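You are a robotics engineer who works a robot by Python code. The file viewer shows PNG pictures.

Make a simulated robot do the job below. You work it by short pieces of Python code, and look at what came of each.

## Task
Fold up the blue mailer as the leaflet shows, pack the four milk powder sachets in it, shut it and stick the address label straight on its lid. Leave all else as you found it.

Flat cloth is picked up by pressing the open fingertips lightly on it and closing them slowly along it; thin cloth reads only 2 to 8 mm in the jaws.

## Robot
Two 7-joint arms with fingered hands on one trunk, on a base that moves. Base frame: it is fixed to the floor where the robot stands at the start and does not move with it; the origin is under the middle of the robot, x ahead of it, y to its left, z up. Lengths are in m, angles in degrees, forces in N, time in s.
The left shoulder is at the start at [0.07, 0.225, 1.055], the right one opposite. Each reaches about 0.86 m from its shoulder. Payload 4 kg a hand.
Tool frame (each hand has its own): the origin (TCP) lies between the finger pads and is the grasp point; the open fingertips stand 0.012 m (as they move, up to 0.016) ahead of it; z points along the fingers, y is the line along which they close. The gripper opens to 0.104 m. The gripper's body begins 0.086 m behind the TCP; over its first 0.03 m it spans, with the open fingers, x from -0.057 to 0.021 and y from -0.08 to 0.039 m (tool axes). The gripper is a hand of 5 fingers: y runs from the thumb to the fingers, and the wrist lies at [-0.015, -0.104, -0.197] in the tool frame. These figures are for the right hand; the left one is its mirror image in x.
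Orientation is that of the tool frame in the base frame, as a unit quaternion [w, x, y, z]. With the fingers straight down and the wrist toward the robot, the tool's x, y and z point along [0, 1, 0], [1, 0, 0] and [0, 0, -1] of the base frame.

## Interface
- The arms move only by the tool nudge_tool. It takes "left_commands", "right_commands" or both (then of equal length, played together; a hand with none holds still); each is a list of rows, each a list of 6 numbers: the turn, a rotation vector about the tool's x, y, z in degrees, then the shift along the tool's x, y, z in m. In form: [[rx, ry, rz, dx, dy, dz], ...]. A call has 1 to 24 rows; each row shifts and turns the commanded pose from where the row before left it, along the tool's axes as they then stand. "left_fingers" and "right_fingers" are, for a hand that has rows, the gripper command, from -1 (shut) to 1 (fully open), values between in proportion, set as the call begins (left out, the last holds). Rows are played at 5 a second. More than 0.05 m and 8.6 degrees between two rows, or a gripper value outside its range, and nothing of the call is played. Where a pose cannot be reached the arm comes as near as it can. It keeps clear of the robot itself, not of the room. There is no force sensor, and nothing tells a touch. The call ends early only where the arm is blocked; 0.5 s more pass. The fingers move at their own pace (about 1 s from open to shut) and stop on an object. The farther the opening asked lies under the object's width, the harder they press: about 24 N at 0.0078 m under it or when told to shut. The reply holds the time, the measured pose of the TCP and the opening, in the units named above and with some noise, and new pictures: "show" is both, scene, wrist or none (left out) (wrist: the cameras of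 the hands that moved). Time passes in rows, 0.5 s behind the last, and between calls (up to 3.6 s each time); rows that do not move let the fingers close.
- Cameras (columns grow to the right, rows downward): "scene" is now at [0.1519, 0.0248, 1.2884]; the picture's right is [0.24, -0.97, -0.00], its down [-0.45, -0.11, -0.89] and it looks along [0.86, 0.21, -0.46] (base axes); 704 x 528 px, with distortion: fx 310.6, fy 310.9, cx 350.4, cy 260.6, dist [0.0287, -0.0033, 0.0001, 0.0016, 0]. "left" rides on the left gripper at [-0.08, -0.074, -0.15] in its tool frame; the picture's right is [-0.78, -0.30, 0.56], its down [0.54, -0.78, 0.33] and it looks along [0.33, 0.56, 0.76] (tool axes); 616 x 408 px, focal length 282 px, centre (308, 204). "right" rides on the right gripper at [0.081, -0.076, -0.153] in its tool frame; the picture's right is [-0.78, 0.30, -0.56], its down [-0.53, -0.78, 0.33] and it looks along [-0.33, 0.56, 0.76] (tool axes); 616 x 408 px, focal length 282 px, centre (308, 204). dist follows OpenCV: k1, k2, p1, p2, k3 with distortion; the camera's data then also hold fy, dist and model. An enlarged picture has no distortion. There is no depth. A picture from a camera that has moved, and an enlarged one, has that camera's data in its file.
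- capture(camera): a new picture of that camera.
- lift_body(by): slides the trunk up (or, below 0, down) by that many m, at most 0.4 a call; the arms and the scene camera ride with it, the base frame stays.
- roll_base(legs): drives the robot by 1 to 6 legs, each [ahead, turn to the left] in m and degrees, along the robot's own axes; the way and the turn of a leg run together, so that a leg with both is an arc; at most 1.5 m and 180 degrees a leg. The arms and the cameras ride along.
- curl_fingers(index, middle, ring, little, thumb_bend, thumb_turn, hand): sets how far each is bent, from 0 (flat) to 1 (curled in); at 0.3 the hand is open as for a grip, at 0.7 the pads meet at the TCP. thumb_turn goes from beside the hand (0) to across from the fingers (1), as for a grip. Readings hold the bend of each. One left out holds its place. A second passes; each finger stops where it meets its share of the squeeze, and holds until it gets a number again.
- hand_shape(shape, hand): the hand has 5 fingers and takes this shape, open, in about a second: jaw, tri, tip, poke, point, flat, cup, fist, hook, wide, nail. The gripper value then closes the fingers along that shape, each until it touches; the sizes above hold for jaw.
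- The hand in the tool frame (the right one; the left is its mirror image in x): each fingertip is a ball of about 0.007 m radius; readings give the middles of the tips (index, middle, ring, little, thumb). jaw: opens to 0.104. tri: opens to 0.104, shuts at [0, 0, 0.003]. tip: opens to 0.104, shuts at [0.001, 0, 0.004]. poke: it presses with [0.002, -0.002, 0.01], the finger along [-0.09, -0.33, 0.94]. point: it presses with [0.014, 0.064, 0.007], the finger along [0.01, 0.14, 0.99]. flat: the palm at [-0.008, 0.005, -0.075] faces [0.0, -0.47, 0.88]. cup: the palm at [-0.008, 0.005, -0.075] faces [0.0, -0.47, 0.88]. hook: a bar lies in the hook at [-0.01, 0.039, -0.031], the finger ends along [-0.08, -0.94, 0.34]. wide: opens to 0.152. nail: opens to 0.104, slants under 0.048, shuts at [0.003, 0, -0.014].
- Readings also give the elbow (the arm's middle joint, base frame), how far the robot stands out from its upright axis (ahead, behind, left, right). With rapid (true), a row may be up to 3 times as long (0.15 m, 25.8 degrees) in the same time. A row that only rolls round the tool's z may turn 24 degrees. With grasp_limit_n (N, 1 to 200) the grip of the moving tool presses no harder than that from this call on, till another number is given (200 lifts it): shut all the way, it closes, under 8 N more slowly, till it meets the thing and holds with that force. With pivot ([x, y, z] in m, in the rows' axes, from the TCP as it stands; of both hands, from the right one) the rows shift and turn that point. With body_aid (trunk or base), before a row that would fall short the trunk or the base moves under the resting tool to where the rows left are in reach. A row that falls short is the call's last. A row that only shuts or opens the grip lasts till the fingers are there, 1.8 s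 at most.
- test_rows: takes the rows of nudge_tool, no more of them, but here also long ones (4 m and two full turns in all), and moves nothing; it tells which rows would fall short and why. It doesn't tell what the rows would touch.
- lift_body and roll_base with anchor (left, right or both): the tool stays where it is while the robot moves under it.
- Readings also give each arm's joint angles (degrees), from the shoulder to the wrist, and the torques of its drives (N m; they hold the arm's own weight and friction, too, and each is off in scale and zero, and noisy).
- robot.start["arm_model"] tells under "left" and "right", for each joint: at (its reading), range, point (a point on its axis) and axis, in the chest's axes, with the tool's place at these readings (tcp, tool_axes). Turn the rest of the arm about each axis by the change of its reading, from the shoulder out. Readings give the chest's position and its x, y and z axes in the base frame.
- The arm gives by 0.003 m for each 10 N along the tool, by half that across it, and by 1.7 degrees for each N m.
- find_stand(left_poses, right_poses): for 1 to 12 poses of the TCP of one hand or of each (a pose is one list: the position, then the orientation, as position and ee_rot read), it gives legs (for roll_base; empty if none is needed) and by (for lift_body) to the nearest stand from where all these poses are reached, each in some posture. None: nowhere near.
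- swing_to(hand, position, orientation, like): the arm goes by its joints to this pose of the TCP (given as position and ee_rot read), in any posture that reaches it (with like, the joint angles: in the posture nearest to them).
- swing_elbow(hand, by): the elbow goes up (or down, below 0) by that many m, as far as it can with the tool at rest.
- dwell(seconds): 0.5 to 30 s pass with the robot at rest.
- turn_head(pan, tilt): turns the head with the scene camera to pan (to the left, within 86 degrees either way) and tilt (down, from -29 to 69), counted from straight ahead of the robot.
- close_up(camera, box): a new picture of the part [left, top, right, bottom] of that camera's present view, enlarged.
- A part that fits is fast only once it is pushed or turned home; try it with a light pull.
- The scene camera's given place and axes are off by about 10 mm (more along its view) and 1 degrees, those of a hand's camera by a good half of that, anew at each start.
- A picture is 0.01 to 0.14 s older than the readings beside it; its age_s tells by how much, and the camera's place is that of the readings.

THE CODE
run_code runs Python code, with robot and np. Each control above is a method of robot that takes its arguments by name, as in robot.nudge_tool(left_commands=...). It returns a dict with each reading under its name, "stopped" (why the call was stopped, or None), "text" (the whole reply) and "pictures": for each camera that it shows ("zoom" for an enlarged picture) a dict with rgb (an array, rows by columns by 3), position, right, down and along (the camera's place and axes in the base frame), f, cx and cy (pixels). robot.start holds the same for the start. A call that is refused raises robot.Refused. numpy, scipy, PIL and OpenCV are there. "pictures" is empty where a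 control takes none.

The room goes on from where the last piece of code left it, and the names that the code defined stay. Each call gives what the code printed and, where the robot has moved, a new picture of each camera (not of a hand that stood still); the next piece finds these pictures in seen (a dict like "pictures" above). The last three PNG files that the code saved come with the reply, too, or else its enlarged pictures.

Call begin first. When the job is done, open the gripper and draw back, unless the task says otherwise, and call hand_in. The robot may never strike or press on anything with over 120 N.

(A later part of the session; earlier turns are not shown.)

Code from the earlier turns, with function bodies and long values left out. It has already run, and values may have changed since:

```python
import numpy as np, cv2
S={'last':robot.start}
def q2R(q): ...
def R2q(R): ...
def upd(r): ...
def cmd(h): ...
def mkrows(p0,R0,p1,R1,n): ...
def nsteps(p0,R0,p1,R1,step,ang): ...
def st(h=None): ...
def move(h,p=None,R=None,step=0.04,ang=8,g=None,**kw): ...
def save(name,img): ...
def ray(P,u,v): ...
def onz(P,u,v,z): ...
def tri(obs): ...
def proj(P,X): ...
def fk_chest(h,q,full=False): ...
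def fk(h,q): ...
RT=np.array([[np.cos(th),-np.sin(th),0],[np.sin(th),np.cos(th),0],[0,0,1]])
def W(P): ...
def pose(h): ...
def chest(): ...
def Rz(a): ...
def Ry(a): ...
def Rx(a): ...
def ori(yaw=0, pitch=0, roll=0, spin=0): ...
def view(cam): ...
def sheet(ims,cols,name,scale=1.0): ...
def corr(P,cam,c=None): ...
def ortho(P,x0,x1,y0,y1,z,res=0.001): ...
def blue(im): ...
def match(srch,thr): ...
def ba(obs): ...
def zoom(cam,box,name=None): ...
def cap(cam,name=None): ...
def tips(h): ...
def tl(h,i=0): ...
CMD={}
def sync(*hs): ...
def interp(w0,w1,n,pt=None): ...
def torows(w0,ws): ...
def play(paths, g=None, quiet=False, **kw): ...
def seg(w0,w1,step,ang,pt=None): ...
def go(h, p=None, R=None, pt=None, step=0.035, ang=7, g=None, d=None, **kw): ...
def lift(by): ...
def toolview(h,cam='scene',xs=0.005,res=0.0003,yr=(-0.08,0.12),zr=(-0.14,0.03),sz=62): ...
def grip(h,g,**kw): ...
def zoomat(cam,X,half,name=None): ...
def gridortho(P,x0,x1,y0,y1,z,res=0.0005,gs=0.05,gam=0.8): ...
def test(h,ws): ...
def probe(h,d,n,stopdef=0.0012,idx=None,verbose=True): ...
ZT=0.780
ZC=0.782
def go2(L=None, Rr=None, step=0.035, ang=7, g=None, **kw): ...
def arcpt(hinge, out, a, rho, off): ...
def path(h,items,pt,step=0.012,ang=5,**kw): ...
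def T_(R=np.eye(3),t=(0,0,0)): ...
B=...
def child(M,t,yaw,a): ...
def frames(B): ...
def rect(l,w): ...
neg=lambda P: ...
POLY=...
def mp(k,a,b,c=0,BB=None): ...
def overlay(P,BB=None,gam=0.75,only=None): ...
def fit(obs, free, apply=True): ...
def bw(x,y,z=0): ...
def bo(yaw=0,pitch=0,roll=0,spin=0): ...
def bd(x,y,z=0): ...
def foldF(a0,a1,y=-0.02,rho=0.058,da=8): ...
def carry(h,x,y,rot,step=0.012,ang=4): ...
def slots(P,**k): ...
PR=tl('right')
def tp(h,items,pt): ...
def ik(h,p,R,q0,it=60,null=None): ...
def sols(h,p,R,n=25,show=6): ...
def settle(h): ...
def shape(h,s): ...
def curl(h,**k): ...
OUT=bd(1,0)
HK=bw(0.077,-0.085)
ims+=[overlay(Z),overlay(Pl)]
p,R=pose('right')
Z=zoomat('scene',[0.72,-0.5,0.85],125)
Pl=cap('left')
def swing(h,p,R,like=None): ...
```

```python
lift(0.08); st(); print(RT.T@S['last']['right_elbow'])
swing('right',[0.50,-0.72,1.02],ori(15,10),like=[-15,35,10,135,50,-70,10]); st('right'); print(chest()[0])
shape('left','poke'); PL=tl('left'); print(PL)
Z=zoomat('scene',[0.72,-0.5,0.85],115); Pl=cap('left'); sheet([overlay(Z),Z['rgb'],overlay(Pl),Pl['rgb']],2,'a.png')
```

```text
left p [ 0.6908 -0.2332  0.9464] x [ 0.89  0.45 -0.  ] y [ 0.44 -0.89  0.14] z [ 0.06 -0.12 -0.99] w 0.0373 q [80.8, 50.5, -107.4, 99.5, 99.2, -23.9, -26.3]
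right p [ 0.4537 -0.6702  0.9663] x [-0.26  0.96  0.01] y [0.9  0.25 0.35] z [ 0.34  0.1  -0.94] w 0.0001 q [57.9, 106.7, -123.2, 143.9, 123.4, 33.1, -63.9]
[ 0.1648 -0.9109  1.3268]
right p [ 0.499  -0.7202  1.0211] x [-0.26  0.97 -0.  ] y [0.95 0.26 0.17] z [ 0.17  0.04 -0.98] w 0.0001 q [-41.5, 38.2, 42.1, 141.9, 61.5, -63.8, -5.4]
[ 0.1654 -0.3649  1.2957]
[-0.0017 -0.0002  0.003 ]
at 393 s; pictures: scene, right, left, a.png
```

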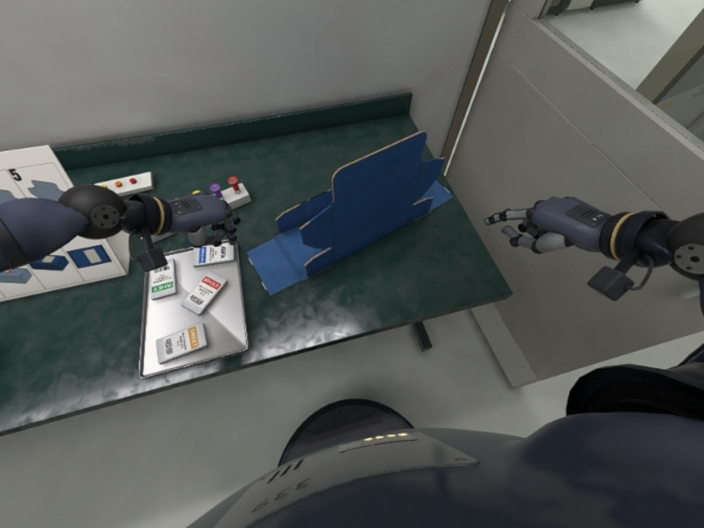

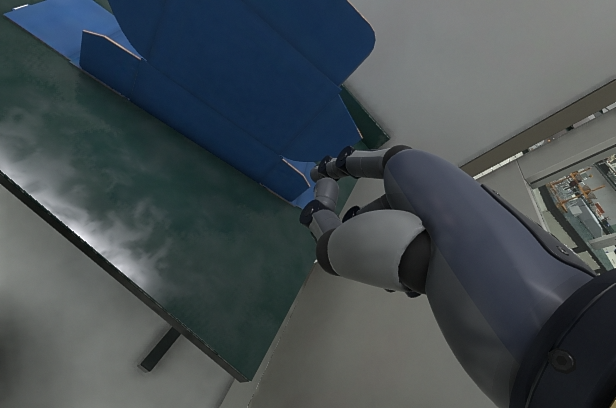

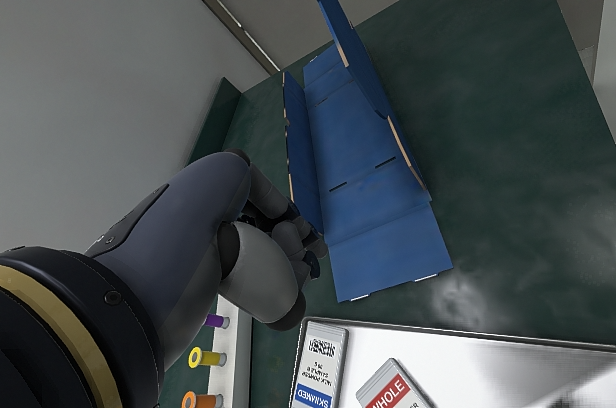

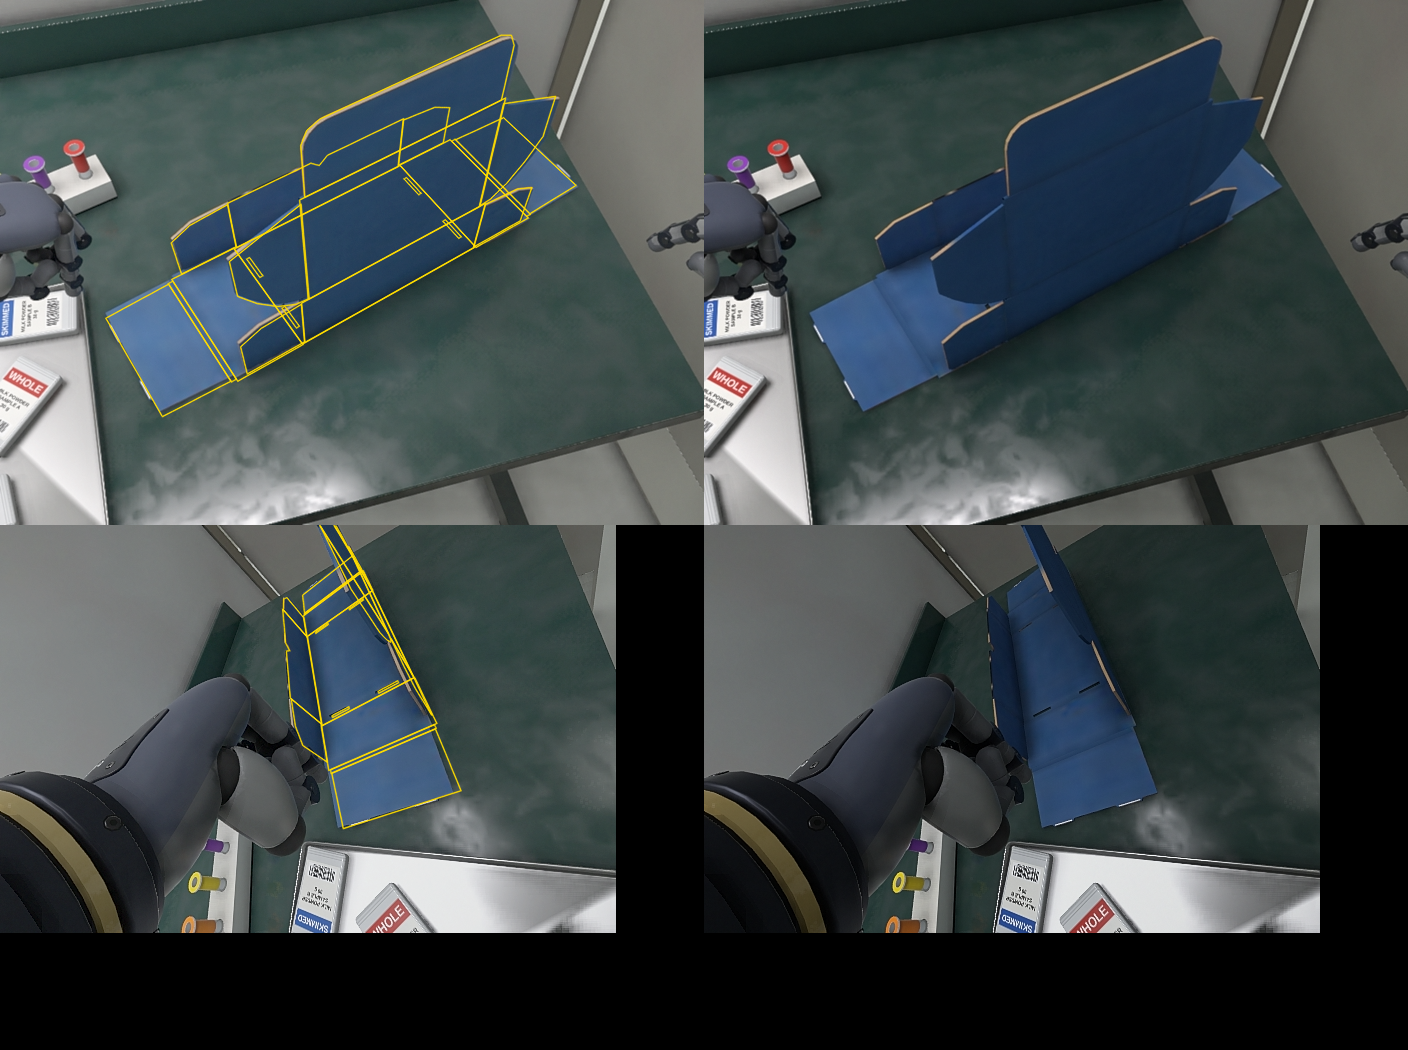

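```python
fit([(Z,'iR',0.079,-0.071,106,313),(Z,'iR',0.079,0.071,159,411),(Z,'iL',0.079,-0.071,577,187),(Pl,'iR',0.079,-0.071,338,302),(Pl,'iR',0.079,0.071,453,267)]+slots(Pl,RF=(338,186),RB=(385,162)),['x','y','rot'])
go('right',[0.46,-0.84,1.0],ori(10,10))
e=bw(-0.072,-0.255); IC=bw(0.02,0.07); print(e,IC)
s=bw(-0.088,-0.255); go('left',[s[0],s[1],0.86],ori(-25),pt=PL); go('left',[s[0],s[1],0.786],pt=PL,step=0.015,quiet=True); print(tips('left')[0])
e=bw(-0.077,-0.255); e[2]=0.786
path('left',[(IC*[1,1,0]+Rz(a)@(e-IC*[1,1,0]),ori(-25+a*0.2)) for a in range(0,31,5)],PL,step=0.01,quiet=True); print(tips('left')[0])
B0=dict(B)
def rotB(a):
    c=IC+Rz(a)@(np.array([B0['x'],B0['y'],ZC])-IC); B.update(x=c[0],y=c[1],rot=B0['rot']+a)
rotB(30); Z=zoomat('scene',[0.72,-0.52,0.85],125); save('a.png',overlay(Z))
```

```text
{'x': 0.7899, 'y': -0.5211, 'rot': -162.442} res mm [-0.5 -0.9  0.6 -0.1  1.1 -0.6 -0.2  0.3  0.8 -0.1 -0.2  1.   0.3  0.5]
[ 0.7816 -0.2562  0.782 ] [ 0.7919 -0.5939  0.782 ]
[ 0.7962 -0.2504  0.7886]
[ 0.6169 -0.3015  0.7895]
at 402 s; pictures: scene, right, left, a.png
```

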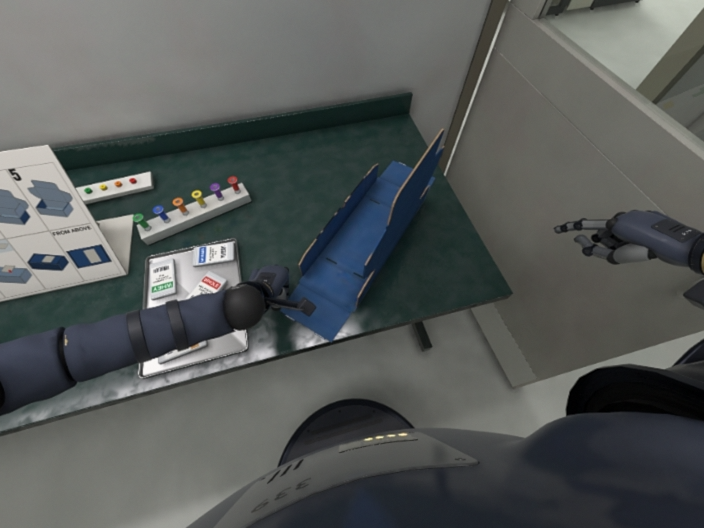

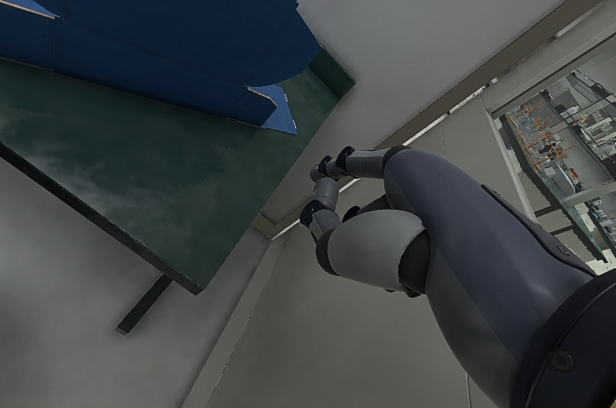

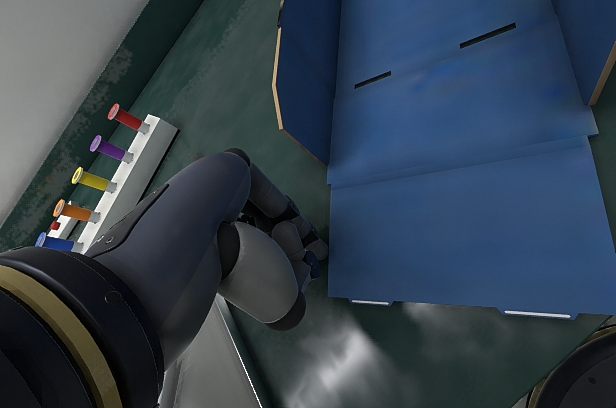

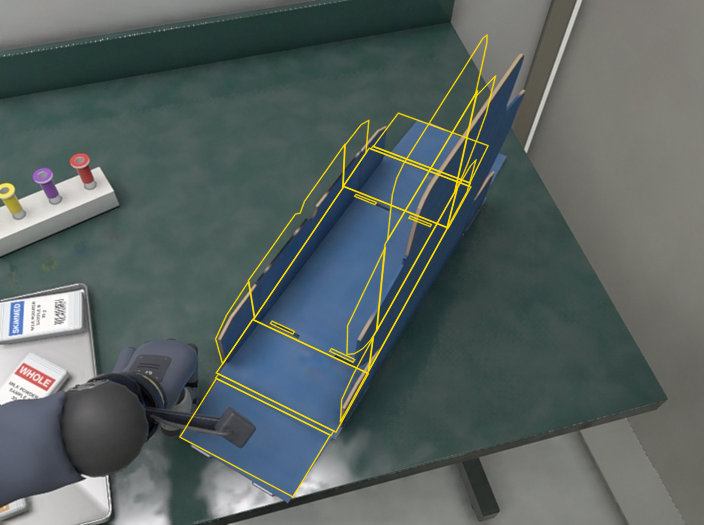

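```python
Pl=corr(W(seen['left']),'left')
fit(slots(Pl,RF=(373,80),RB=(488,35))+[(Pl,'iR',0.079,-0.071,328,297),(Z,'iR',0.079,0.071,290,500),(Z,'iL',0.079,0.071,421,121),(Z,'iL',0.079,-0.071,507,156)],['x','y','rot'])
IC=bw(0.02,0.10); B0=dict(B); e=CMD['left'][0]+CMD['left'][1]@PL
it=[(IC*[1,1,0]+Rz(a)@(e-IC*[1,1,0]),ori(-19+a*0.1)) for a in range(5,36,5)]; print(it[-1][0])
path('left',it,PL,step=0.01,quiet=True); print(tips('left')[0])
rotB(35); Z=zoomat('scene',[0.68,-0.55,0.85],135); Pl=cap('left'); sheet([overlay(Z),Z['rgb']],2,'a.png')
```

```text
{'x': 0.7396, 'y': -0.541, 'rot': -135.944} res mm [ 0.3 -2.5  0.3 -1.8 -0.4 -2.2 -2.7  2.9 -3.6 -0.8  1.1  2.2]
[ 0.4638 -0.4631  0.786 ]
[ 0.461  -0.4636  0.7879]
at 409 s; pictures: scene, left, a.png
```

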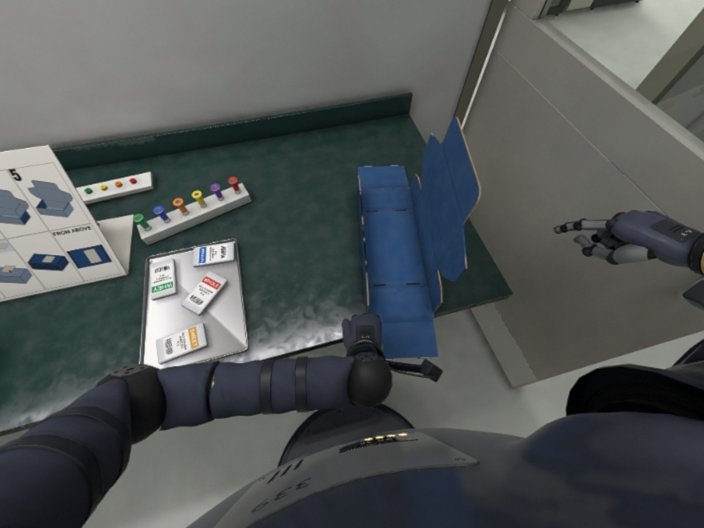

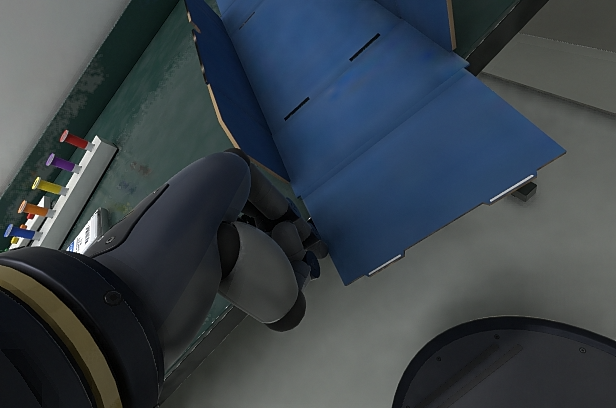

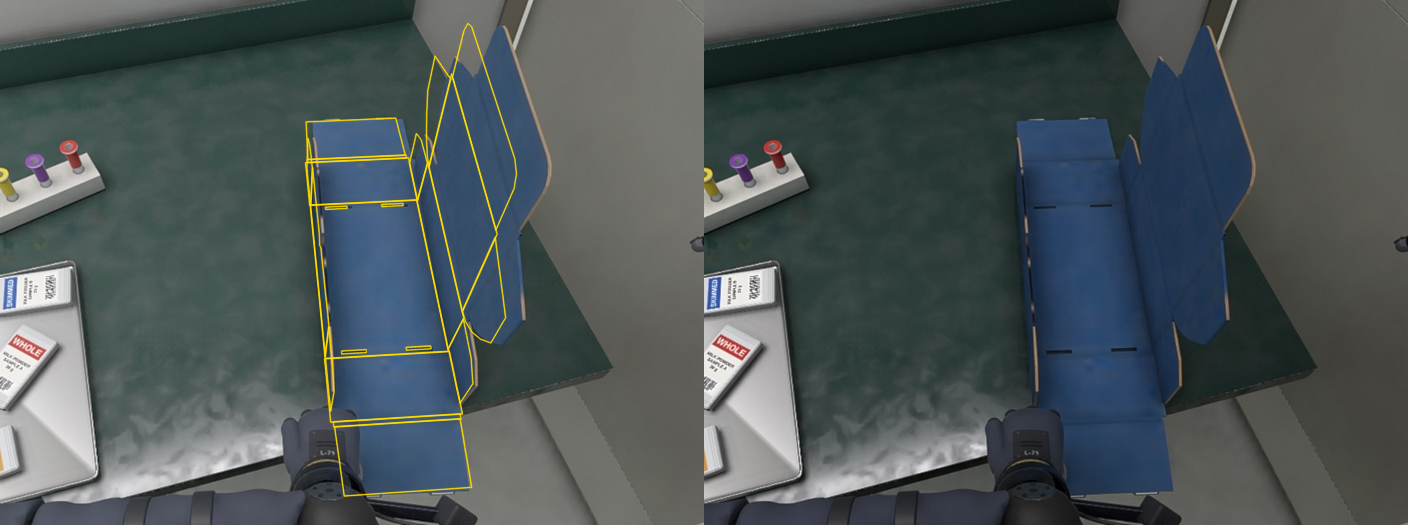

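```python
fit(slots(Z,LF=(340,208),LB=(397,206),RF=(355,352),RB=(420,350))+[(Z,'iR',0.079,0.071,469,490),(Z,'iL',0.079,0.071,314,121),(Z,'iL',0.079,-0.071,403,119)],['x','y','rot'])
fit([(Z,'eKR',0.072,0.062,477,386),(Z,'wR',0.072,0.116,523,320),(Z,'wL',0.072,-0.116,456,58),(Z,'eKL',0.072,-0.062,426,136)],['K','lid'])
fit([(Z,'eFR',0.072,-0.062,333,391),(Z,'eFL',0.072,0.062,315,138)],['F'])
go('left',d=bd(-0.02,0,0.0)); go('left',d=[0,0,0.14]); shape('left','jaw'); lift(-0.04)
gp=bw(-0.077,-0.045,0.055); R=bo(0)
print(test('left',[(gp+[0,0,0.08],R),(gp,R)]))
```

```text
{'x': 0.6977, 'y': -0.5921, 'rot': -102.4463} res mm [ 1.4 -0.6  0.4 -0.  -0.2 -0.2 -0.5 -0.4  0.1  0.6 -1.3  0.4  0.2  0.1]
{'K': 85.6687, 'lid': 0.5196} res mm [-0.3  0.5  0.2  0.6 -0.2 -0.5  0.4 -1.8]
{'F': 91.04} res mm [ 0.5  0.6 -0.5 -0.7]
every row is in reach
left fingertips at the last pose, as now bent (base frame): [[0.755, -0.413, 0.832], [0.772, -0.416, 0.832], [0.788, -0.416, 0.836], [0.804, -0.414, 0.855], [0.762, -0.298, 0.834]]
at 414 s; pictures: scene, right, left
```

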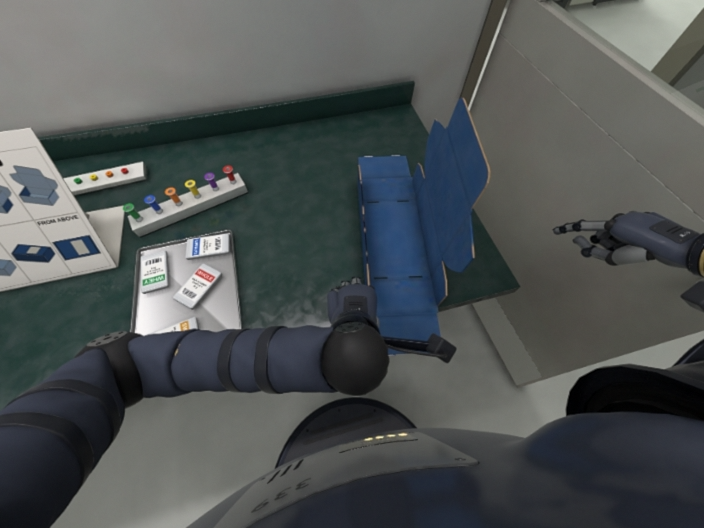

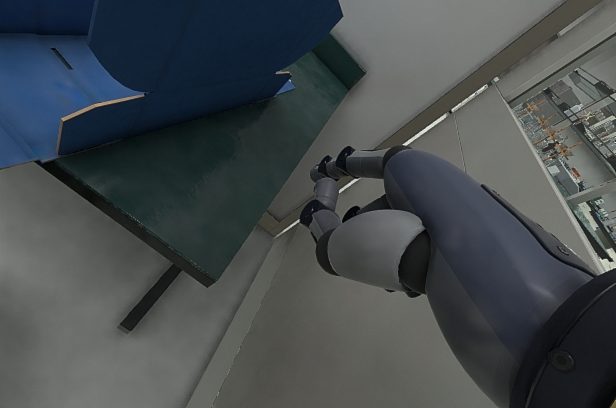

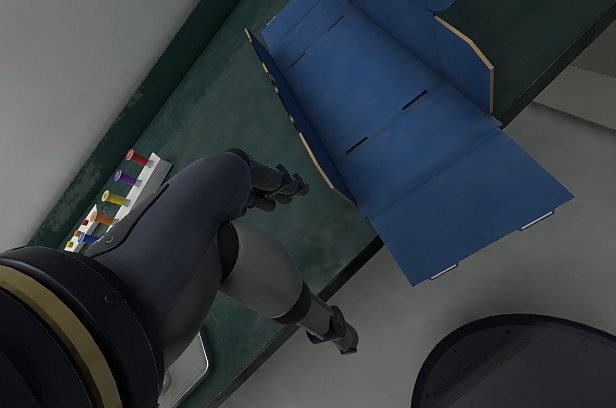

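```python
go('left',gp+[0,0,0.08],R,g=0.0); go('left',gp,R,step=0.02); grip('left',-1,grasp_limit_n=24); go('left',d=[0,0,0.002])
carry('left',0.64,-0.535,-58); go('left',d=[0,0,-0.002]); grip('left',0.0); go('left',d=[0,0,0.08]); st('left')
Pl=cap('left'); go('left',d=bd(-0.10,0.12,0.0))
Z=zoomat('scene',[0.64,-0.55,0.85],135); sheet([overlay(Z),Z['rgb']],2,'a.png')
```

```text
left p [ 0.561  -0.493   0.9172] x [0.85 0.53 0.  ] y [ 0.53 -0.85  0.  ] z [ 0. -0. -1.] w 0.0516 q [59.6, 12.7, -86.0, 108.1, 38.7, -65.6, 38.3]
at 429 s; pictures: scene, left, a.png
```

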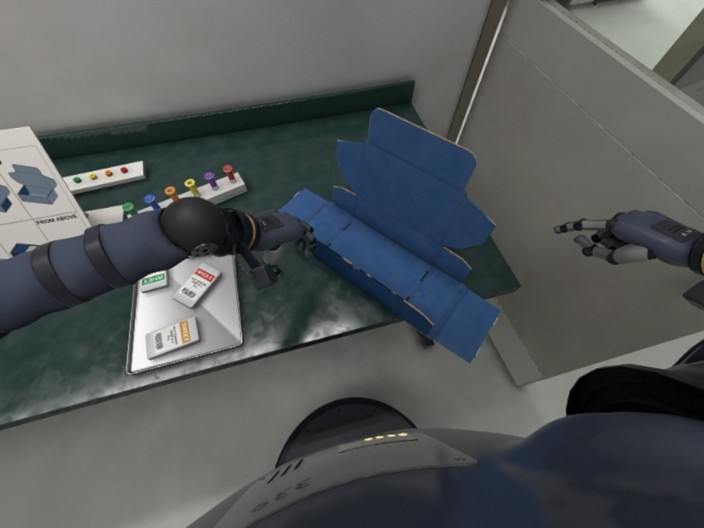

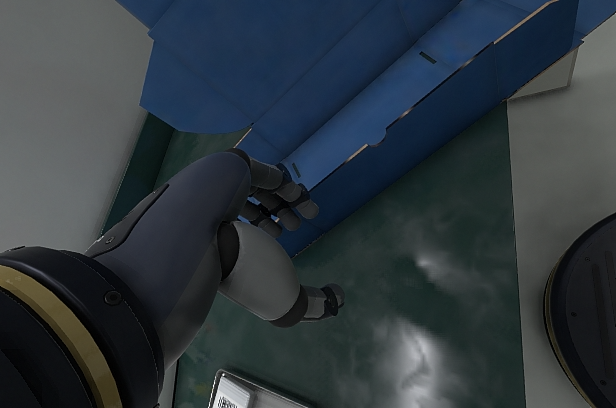

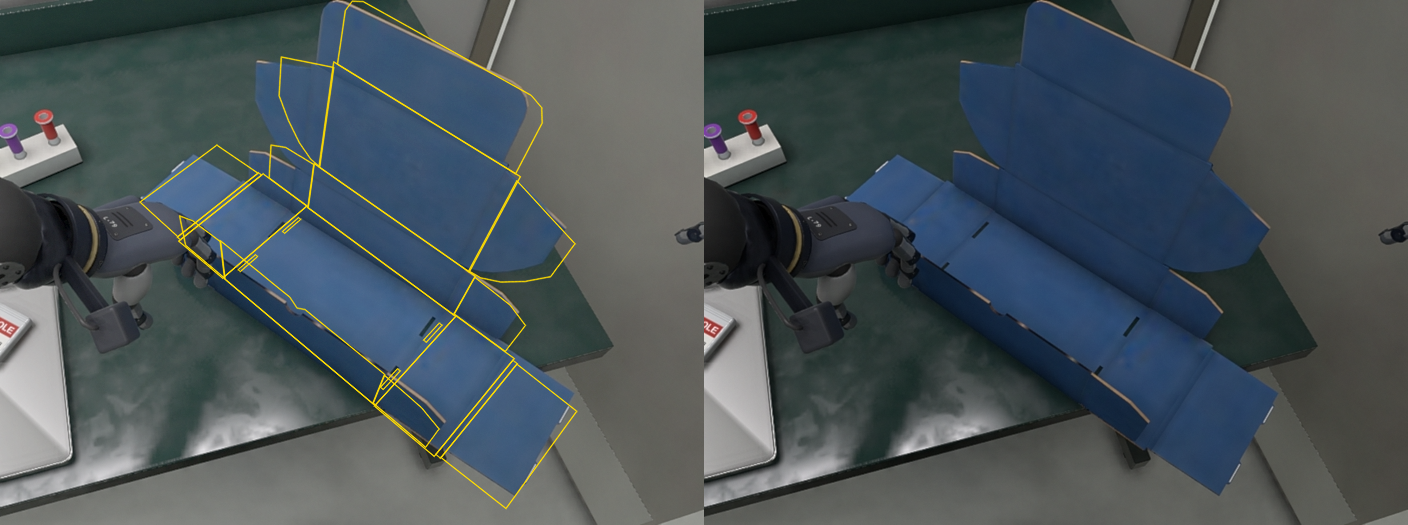

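```python
fit(slots(Z,LB=(276,230),RB=(428,327))+[(Z,'iR',0.079,0.071,573,394),(Z,'iR',0.079,-0.071,517,494),(Z,'iL',0.079,-0.071,192,154)],['x','y','rot'])
fit([(Z,'eKR',0.072,0.062,518,313),(Z,'wR',0.072,0.116,566,228),(Z,'wL',0.072,-0.116,257,62),(Z,'eKL',0.072,-0.062,250,152)],['K','lid'])
fit([(Z,'eFR',0.072,-0.062,445,421),(Z,'F',0.081,-0.011,286,301)],['F'])
def handpts(h,T=None,sh=None):
    T=np.array(S['last'][h+'_fingertips'] if T is None else T,float); m=np.array([1 if h=='right' else -1,1,1]); T=T*m; o=[]
    def cap_(a,b,r,name,n=5):
        for s in np.linspace(0,1,n): o.append((np.array(a)*(1-s)+np.array(b)*s,r,name))
    for i,(mx,my,mz,L) in enumerate([(0.008,0.03,-0.082,(0.046,0.026,0.017)),(-0.010,0.035,-0.080,(0.05,0.029,0.017)),(-0.028,0.03,-0.082,(0.047,0.027,0.017)),(-0.045,0.02,-0.084,(0.04,0.022,0.016))]):
        d=T[i,1:]-[my,mz]; best=None
        for b in np.radians(np.arange(0,110,2)):
            a=np.array([0,-b,-1.7*b]); P=np.cumsum(np.array(L)[:,None]*np.stack([np.sin(a),np.cos(a)],1),0); e=abs(np.linalg.norm(P[-1])-np.linalg.norm(d))
            if best is None or e<best[0]: best=(e,P)
        P=best[1]; an=np.arctan2(*d)-np.arctan2(*P[-1]); Rr=np.array([[np.cos(an),np.sin(an)],[-np.sin(an),np.cos(an)]]); P=P@Rr.T+[my,mz]
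        J=[np.array([mx,my,mz])]+[np.array([mx+(T[i,0]-mx)*s,*P[k]]) for k,s in enumerate((0.5,0.8))]+[T[i]]
        nm='imrl'[i]; cap_(J[0],J[1],0.009,nm+'1'); cap_(J[1],J[2],0.008,nm+'2',3); cap_(J[2],J[3],0.007,nm+'3',3)
    t=T[4]; c=np.array([0.012,-0.028,-0.098])
    if t[0]>0.035: M=c+(t-c)*0.47; I=c+(t-c)*0.78
    elif t[1]>0.02: M=np.array([0.018,-0.012,-0.06]); I=np.array([0.02,0.017,-0.036])
    elif t[2]<-0.03: M=np.array([0.01,-0.042,-0.052]); I=np.array([0.01,-0.019,-0.028])
    else:
        s=(-t[1]-0.012)/0.047; M=np.array([0.006,-0.031-0.010*s,-0.05]); I=np.array([0.002,-0.023-0.031*s,-0.018+min(0,t[2]-0.002)*0.8])
    cap_(c,M,0.016,'t1'); cap_(M,I,0.010,'t2',4); cap_(I,t,0.008,'t3',3)
    for x in (0.006,-0.017,-0.041): cap_([x,0.025,-0.086],[-0.017+(x+0.017)*0.7,-0.05,-0.12],0.016,'palm',6)
    cap_([-0.015,-0.066,-0.146],[-0.015,-0.104,-0.197],0.042,'wrist',3); o.append((np.array([-0.015,-0.104,-0.197]),0.05,'wrist'))
    o.append((np.array([0.085,-0.083,-0.163]),0.027,'cam')); cap_([0.02,-0.085,-0.17],[0.085,-0.083,-0.163],0.012,'cam',4)
    return np.array([a*m for a,_,_ in o]),np.array([r for _,r,_ in o]),[n for _,_,n in o]
def polydist(Q,pl):
    pl=np.array(pl,float); a=pl; b=np.roll(pl,-1,0); q=Q[:,None,:2]; ab=b-a
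    t=np.clip(((q-a)*ab).sum(2)/(ab*ab).sum(1),0,1); d=np.linalg.norm(q-(a+t[...,None]*ab),axis=2).min(1)
    ins=np.array([cv2.pointPolygonTest(pl.astype(np.float32),(float(x),float(y)),False)>0 for x,y in Q[:,:2]])
    return np.hypot(np.where(ins,0,d),Q[:,2])
def clear(h,p,R,BB=None,HP=None,skip=(),thr=0.008,other=None):
    P,r,nm=HP or handpts(h); X=p+P@R.T; f=frames(BB or B); out=[]
    for k,pl in POLY.items():
        Q=(X-f[k][:3,3])@f[k][:3,:3]; d=polydist(Q,pl)-r-0.001
        for i in range(len(d)):
            if (k,nm[i]) in skip or nm[i] in skip or k in skip: d[i]=1
        i=d.argmin()
        if d[i]<thr: out.append('%s-%s %.0f'%(k,nm[i],d[i]*1000))
    on=(X[:,0]>0.492-r)&(X[:,1]>-0.825-r); d=np.where(on,np.hypot(np.maximum(0.492-X[:,0],0),X[:,2]-ZT)-r,1); i=d.argmin()
    if d[i]<thr: out.append('table-%s %.0f'%(nm[i],d[i]*1000))
    if other is not None:
        (p2,R2),(P2,r2,n2)=other; D=np.linalg.norm(X[:,None]-(p2+P2@R2.T)[None],axis=2)-r[:,None]-r2[None]; i,j=np.unravel_index(D.argmin(),D.shape)
        if D[i,j]<0.03: out.append('hands %s-%s %.0f'%(nm[i],n2[j],D[i,j]*1000))
    return out
def drawhand(im,P,h):
    p,R=pose(h); A,r,_=handpts(h); X=p+A@R.T
    for u,x,rr in zip(proj(P,X),X,r): cv2.circle(im,(int(u[0]),int(u[1])),int(rr*P['f']/max(0.03,(x-P['position'])@P['along'])),(0,255,0),1)
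    return im
grip('left',1); curl('left',index=0.22,middle=0.21,ring=0.22); print(S['last']['left_fingertips'])
R=bo(0,0); print(np.array(S['last']['left_fingertips'])@R.T)
print(clear('left',bw(-0.006,0.05,0.009),R,thr=0.012))
Z=zoomat('scene',pose('left')[0]+[0,0,0.08],90); save('a.png',drawhand(Z['rgb'].copy(),Z,'left'))
```

```text
{'x': 0.6393, 'y': -0.5248, 'rot': -52.6276} res mm [ 0.3  0.6 -1.3 -0.5  1.3 -2.  -1.4  1.2  1.1  1.2]
{'K': 85.9985, 'lid': -1.167} res mm [ 0.5 -0.4 -0.1  0.1  0.2  0.  -1.2 -0.6]
{'F': 93.1058} res mm [1.5 0.3 0.4 1. ]
[[-0.0071, 0.0678, -0.0011], [0.0118, 0.0741, 0.0016], [0.029, 0.0696, -0.0045], [0.0434, 0.0568, -0.0192], [0.0, -0.0607, 0.0013]]
[[ 0.0355 -0.0582  0.0011]
 [ 0.0544 -0.0517 -0.0016]
 [ 0.0653 -0.0377  0.0045]
 [ 0.069  -0.0188  0.0192]
 [-0.0368  0.0482 -0.0013]]
['base-t3 -1', 'F-t3 1', 'K-m2 -0', 'table-t3 2']
at 436 s; pictures: scene, left, a.png
```

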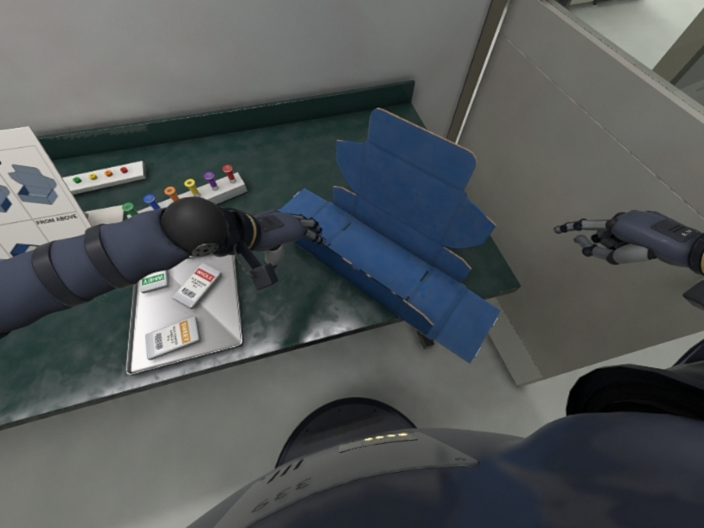

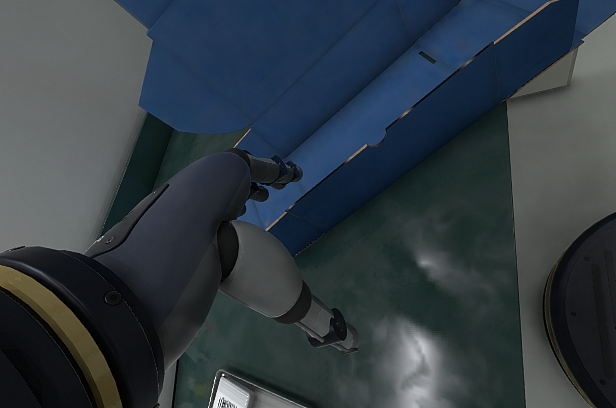

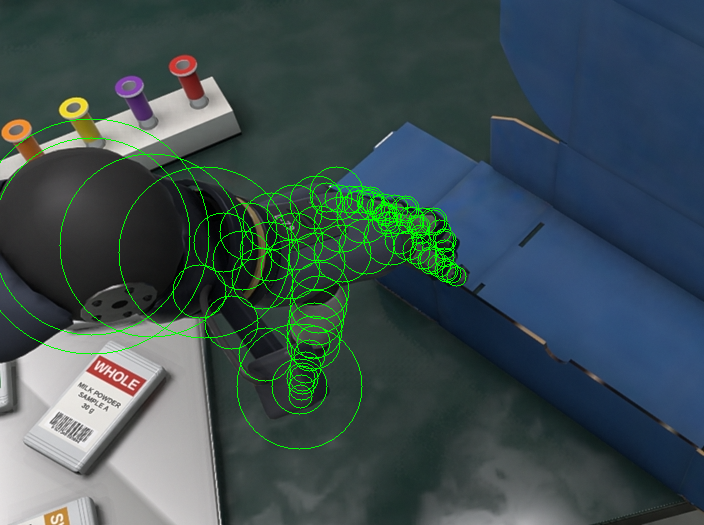

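```python
curl('left',thumb_bend=0.37,middle=0.23); print(S['last']['left_fingertips'])
R=bo(0,1); print(clear('left',bw(-0.009,0.045,0.010),R,thr=0.012))
go('left',bw(-0.009,0.045,0.12),R); go('left',bw(-0.009,0.045,0.02),R,step=0.02); go('left',bw(-0.009,0.045,0.001),R,step=0.008,quiet=True); print(tips('left'),pose('left')[0]-CMD['left'][0])
def earpt(k,a,rho,z,off=0.009):
    BB=dict(B); BB[k]=a; sg=1 if POLY[k][2][1]>0 else -1
    return mp(k,rho,sg*z,-off,BB)
settle('right'); PR=tl('right'); HR=handpts('right'); OL=(pose('left'),handpts('left'))
def plan_ear(h,k,angs,yaws,pitch,pt,rho=0.052,z=0.04,other=None):
    it=[]; HP=handpts(h)
    for a,y in zip(angs,yaws):
        p=earpt(k,a,rho,z); R=bo(y,pitch); it.append((p,R)); BB=dict(B); BB[k]=max(a,B[k])
        print(a,y,clear(h,p-R@pt,R,BB,HP,skip=[(k,'i3')],other=other))
    return it
angs=[-15,0,20,40,60,80,100,120,135]
itF=plan_ear('right','eFR',angs,[45,45,50,58,66,74,82,90,96],15,PR,other=OL); print(tp('right',itF,PR)[:200])
```

```text
[[-0.0061, 0.069, -0.0018], [0.0112, 0.0719, 0.0025], [0.029, 0.0696, -0.0045], [0.0434, 0.0568, -0.0192], [-0.0014, -0.0511, 0.0027]]
['base-t3 -3', 'F-t2 6', 'K-m2 5', 'table-t3 0']
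[[ 0.708  -0.5534  0.7949]
 [ 0.7232 -0.5448  0.7917]
 [ 0.7364 -0.5328  0.7975]
 [ 0.7402 -0.5138  0.8121]
 [ 0.6386 -0.4504  0.7902]] [ 0.0018 -0.0043  0.0096]
-15 45 []
0 45 ['eFR-i2 5']
20 50 ['eFR-i2 7']
40 58 ['eFR-i2 7']
60 66 ['eFR-i2 8']
80 74 ['eFR-i2 8']
100 82 ['eFR-i2 7']
120 90 ['eFR-i2 7']
135 96 ['eFR-i2 6']
right hand would fall short: row 1 (row 1: the arm would meet the robot's body; short by 0.011 m and 1.0 degrees; another posture of the arm reaches the last pose; with body_aid the robot looks for a
at 443 s; pictures: scene, left
```

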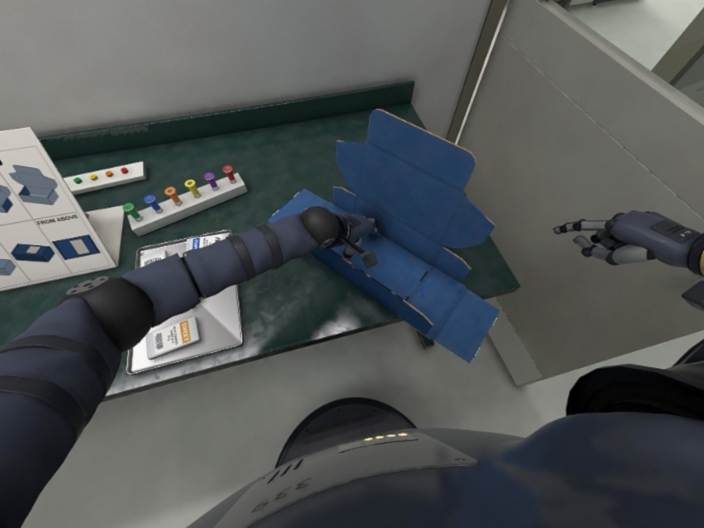

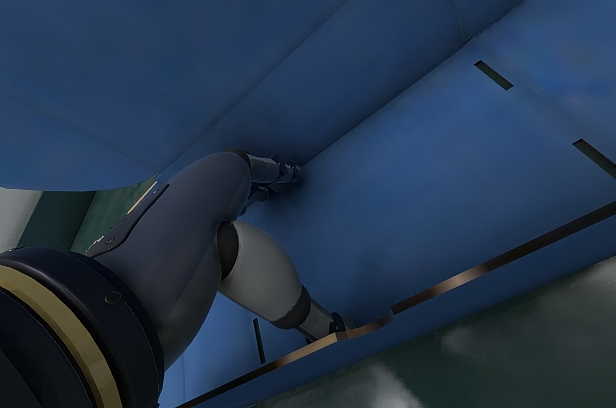

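```python
curl('left',index=0.27,ring=0.27); print(tips('left')); OL=(pose('left'),handpts('left'))
itF=plan_ear('right','eFR',angs,[65,65,66,68,72,78,84,90,96],12,PR,other=OL)
pre=[([0.46,-0.70,0.93],bo(65,12)),(itF[0][0]+[0,0,0.07],itF[0][1])]
t=tp('right',pre+itF,PR); print(t[:200])
if t.startswith('every'):
    path('right',pre+itF[:1],PR,step=0.025); path('right',itF[1:],PR,step=0.008); robot.dwell(seconds=1)
    B['eFR']=135; Z=zoomat('scene',bw(0,-0.08,0.05),90); Pl=cap('left'); ims=[overlay(Z),overlay(Pl)]
    path('right',itF[-2:3:-1],PR,step=0.012); robot.dwell(seconds=1)
    B['eFR']=90; Z=zoomat('scene',bw(0,-0.08,0.05),90); Pl=cap('left'); sheet(ims+[overlay(Z),overlay(Pl)],2,'a.png')
```

```text
[[ 0.7033 -0.5471  0.7915]
 [ 0.7219 -0.5437  0.7906]
 [ 0.7307 -0.527   0.7923]
 [ 0.7395 -0.5123  0.8115]
 [ 0.6373 -0.4508  0.7903]]
-15 65 []
0 65 ['eFR-i2 3']
20 66 ['eFR-i2 5']
40 68 ['eFR-i2 6']
60 72 ['eFR-i2 7']
80 78 ['eFR-i2 7']
100 84 ['eFR-i2 7']
120 90 ['eFR-i2 6']
135 96 ['eFR-i2 5']
right hand would fall short: row 2, 3 (row 2: joint 4 at its end (1 is at the shoulder); short by 0.128 m and 0.0 degrees; another posture of the arm reaches the last pose; with body_aid the robot loo
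at 444 s; pictures: scene, left
```

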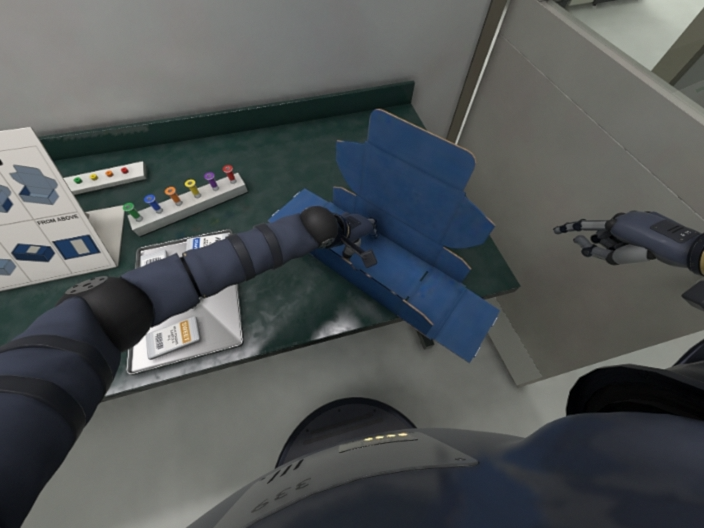

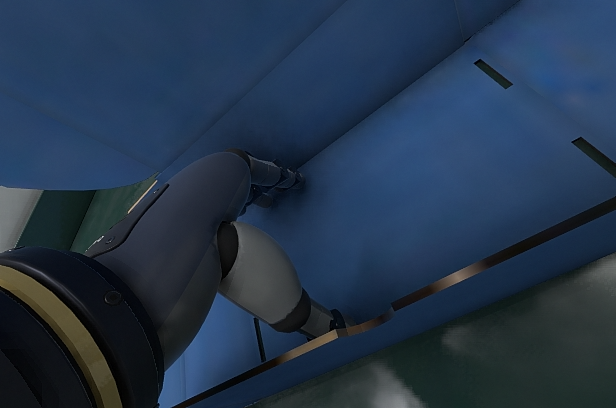

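```python
go('left',d=[0,0,0.018],quiet=True); pl=pose('left')[0]
upd(robot.lift_body(by=0.06,anchor='left')); upd(robot.roll_base(legs=[[-0.04,0]],anchor='left')); sync(); print(pl,pose('left')[0],chest()[0])
go('left',bw(-0.009,0.045,0.016),bo(0,1)); go('left',bw(-0.009,0.045,0.002),bo(0,1),step=0.008,quiet=True); print(tips('left'),pose('left')[0]-CMD['left'][0])
pre=[([0.44,-0.70,0.92],bo(65,12)),(itF[0][0]+[-0.03,-0.03,0.02],itF[0][1])]
t=tp('right',pre+itF,PR); print(t[:300]); print(itF[0][0])
```

```text
[ 0.6694 -0.4908  0.8011] [ 0.671  -0.4896  0.7997] [ 0.1255 -0.3647  1.3145]
[[ 0.7026 -0.5481  0.7944]
 [ 0.7205 -0.5445  0.7928]
 [ 0.73   -0.5279  0.7951]
 [ 0.7386 -0.5131  0.8143]
 [ 0.6361 -0.4525  0.7919]] [ 0.0002 -0.0039  0.0105]
every row is in reach
right fingertips at the last pose, as now bent (base frame): [[0.651, -0.426, 0.82], [0.625, -0.506, 0.862], [0.636, -0.517, 0.866], [0.645, -0.526, 0.87], [0.628, -0.455, 0.84]]
[ 0.4486 -0.5484  0.8231]
at 450 s; pictures: scene, right
```

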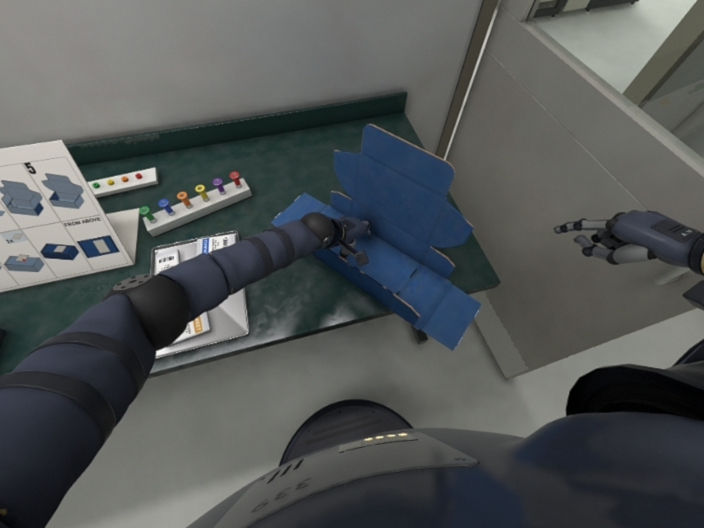

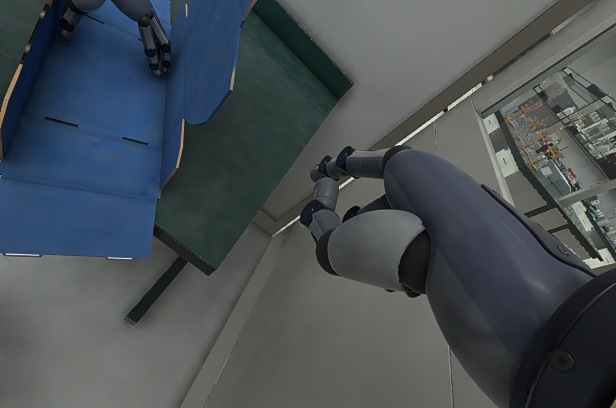

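```python
path('right',pre+itF[:1],PR,step=0.025); path('right',itF[1:],PR,step=0.008); robot.dwell(seconds=1)
B['eFR']=135; Z=zoomat('scene',bw(0,-0.08,0.05),80); Pl=cap('left'); ims=[overlay(Z),overlay(Pl)]
path('right',itF[-2:3:-1],PR,step=0.012); robot.dwell(seconds=1)
B['eFR']=90; Z=zoomat('scene',bw(0,-0.08,0.05),80); Pl=cap('left'); sheet(ims+[overlay(Z),overlay(Pl)],2,'a.png')
```

```text
at 463 s; pictures: scene, right, a.png
```

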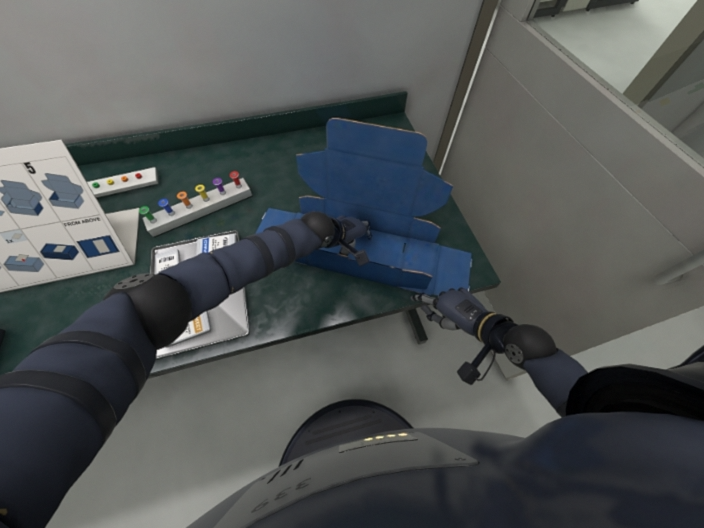

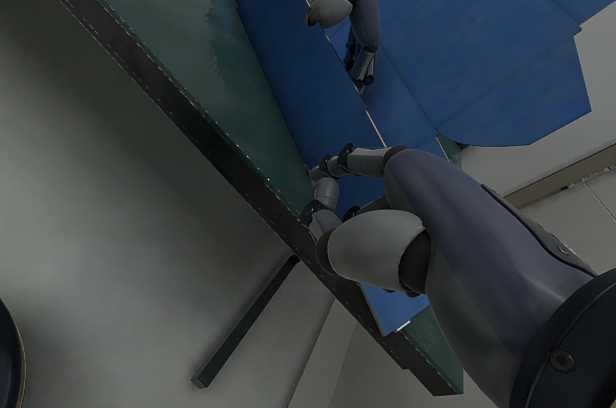

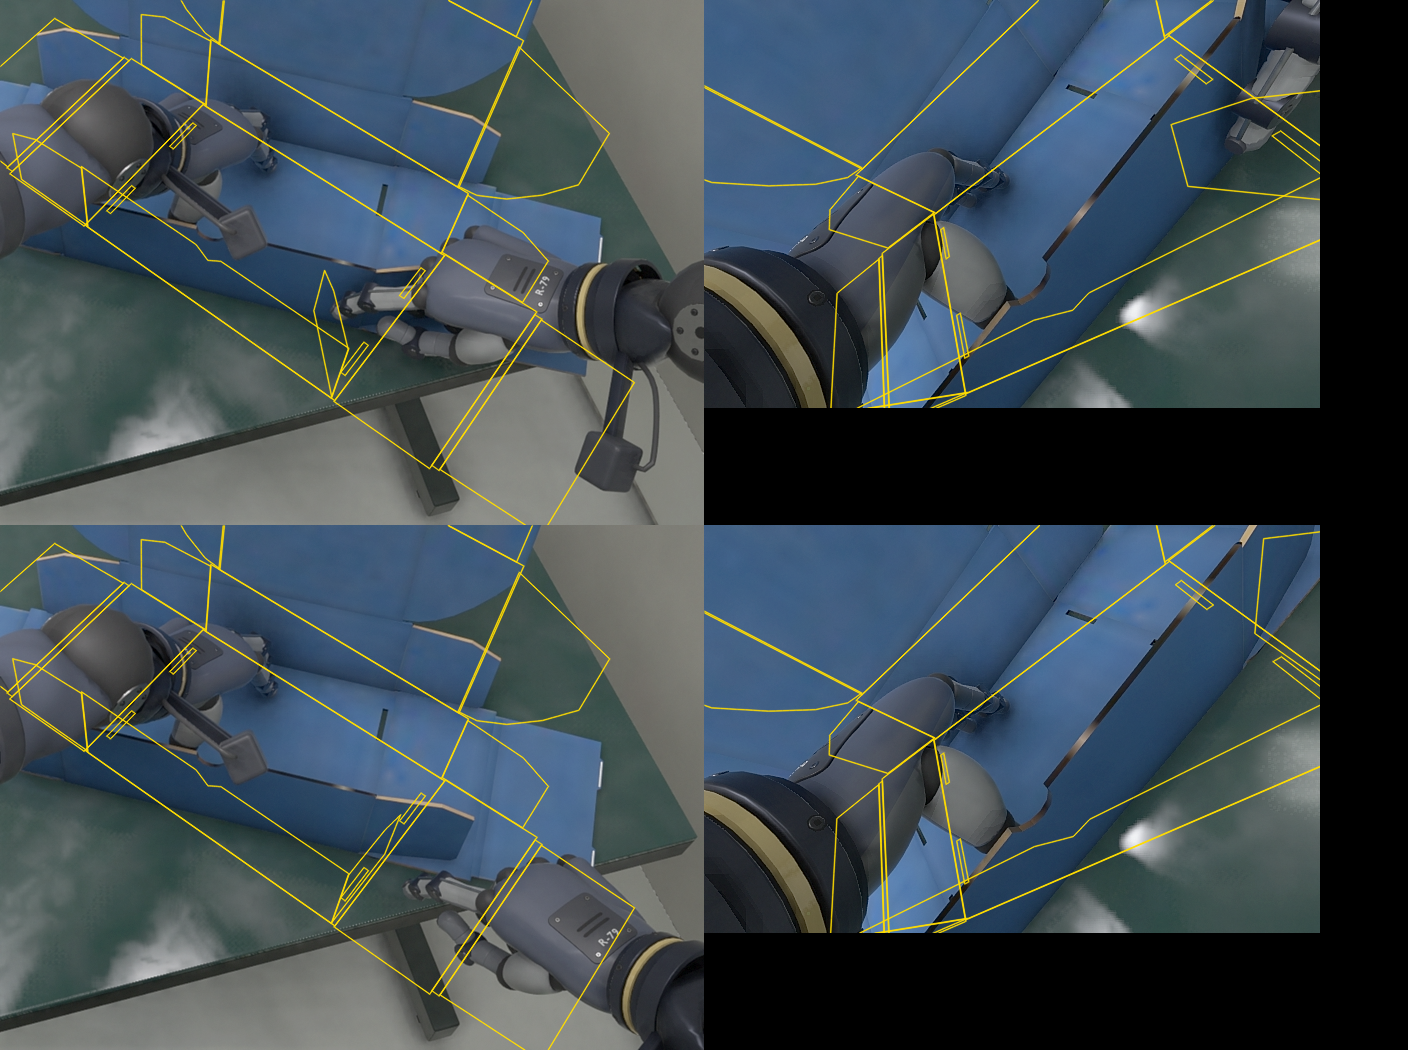

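```python
B.update(eFR=0,rot=-28,x=0.66,y=-0.53)
fit(slots(Z,RB=(384,723-525))+[(Z,'iR',0.079,0.071,601,742-525),(Z,'iR',0.079,-0.071,587,900-525)]+slots(Pl,RB=(1081-704,616-525)),['x','y','rot'])
fit([(Z,'eFR',0.072,-0.062,474,818-525),(Z,'F',0.081,0.118,377,797-525),(Pl,'F',0.081,0.011,1046-704,785-525),(Z,'eFR',0.072,-0.002,456,859-525)],['F','eFR'])
go('right',d=[-0.04,-0.02,0.0]); 
go('right',bw(-0.08,-0.27,0.07),bo(45,22),pt=PR)
Zr=zoomat('right',bw(-0.077,-0.17,0.0),45); Zs=zoomat('scene',bw(-0.05,-0.17,0.02),35); sheet([Zr['rgb'],Zs['rgb']],2,'a.png')
```

```text
{'x': 0.6728, 'y': -0.5105, 'rot': -29.8336} res mm [-1.3  1.6 -0.   0.1  0.  -0.1 -1.3 -2. ]
{'F': 92.6541, 'eFR': 10.8413} res mm [ 0.9  0.6  0.3  0.4  0.8 -1.9  0.  -0.6]
at 465 s; pictures: scene, right, a.png
```

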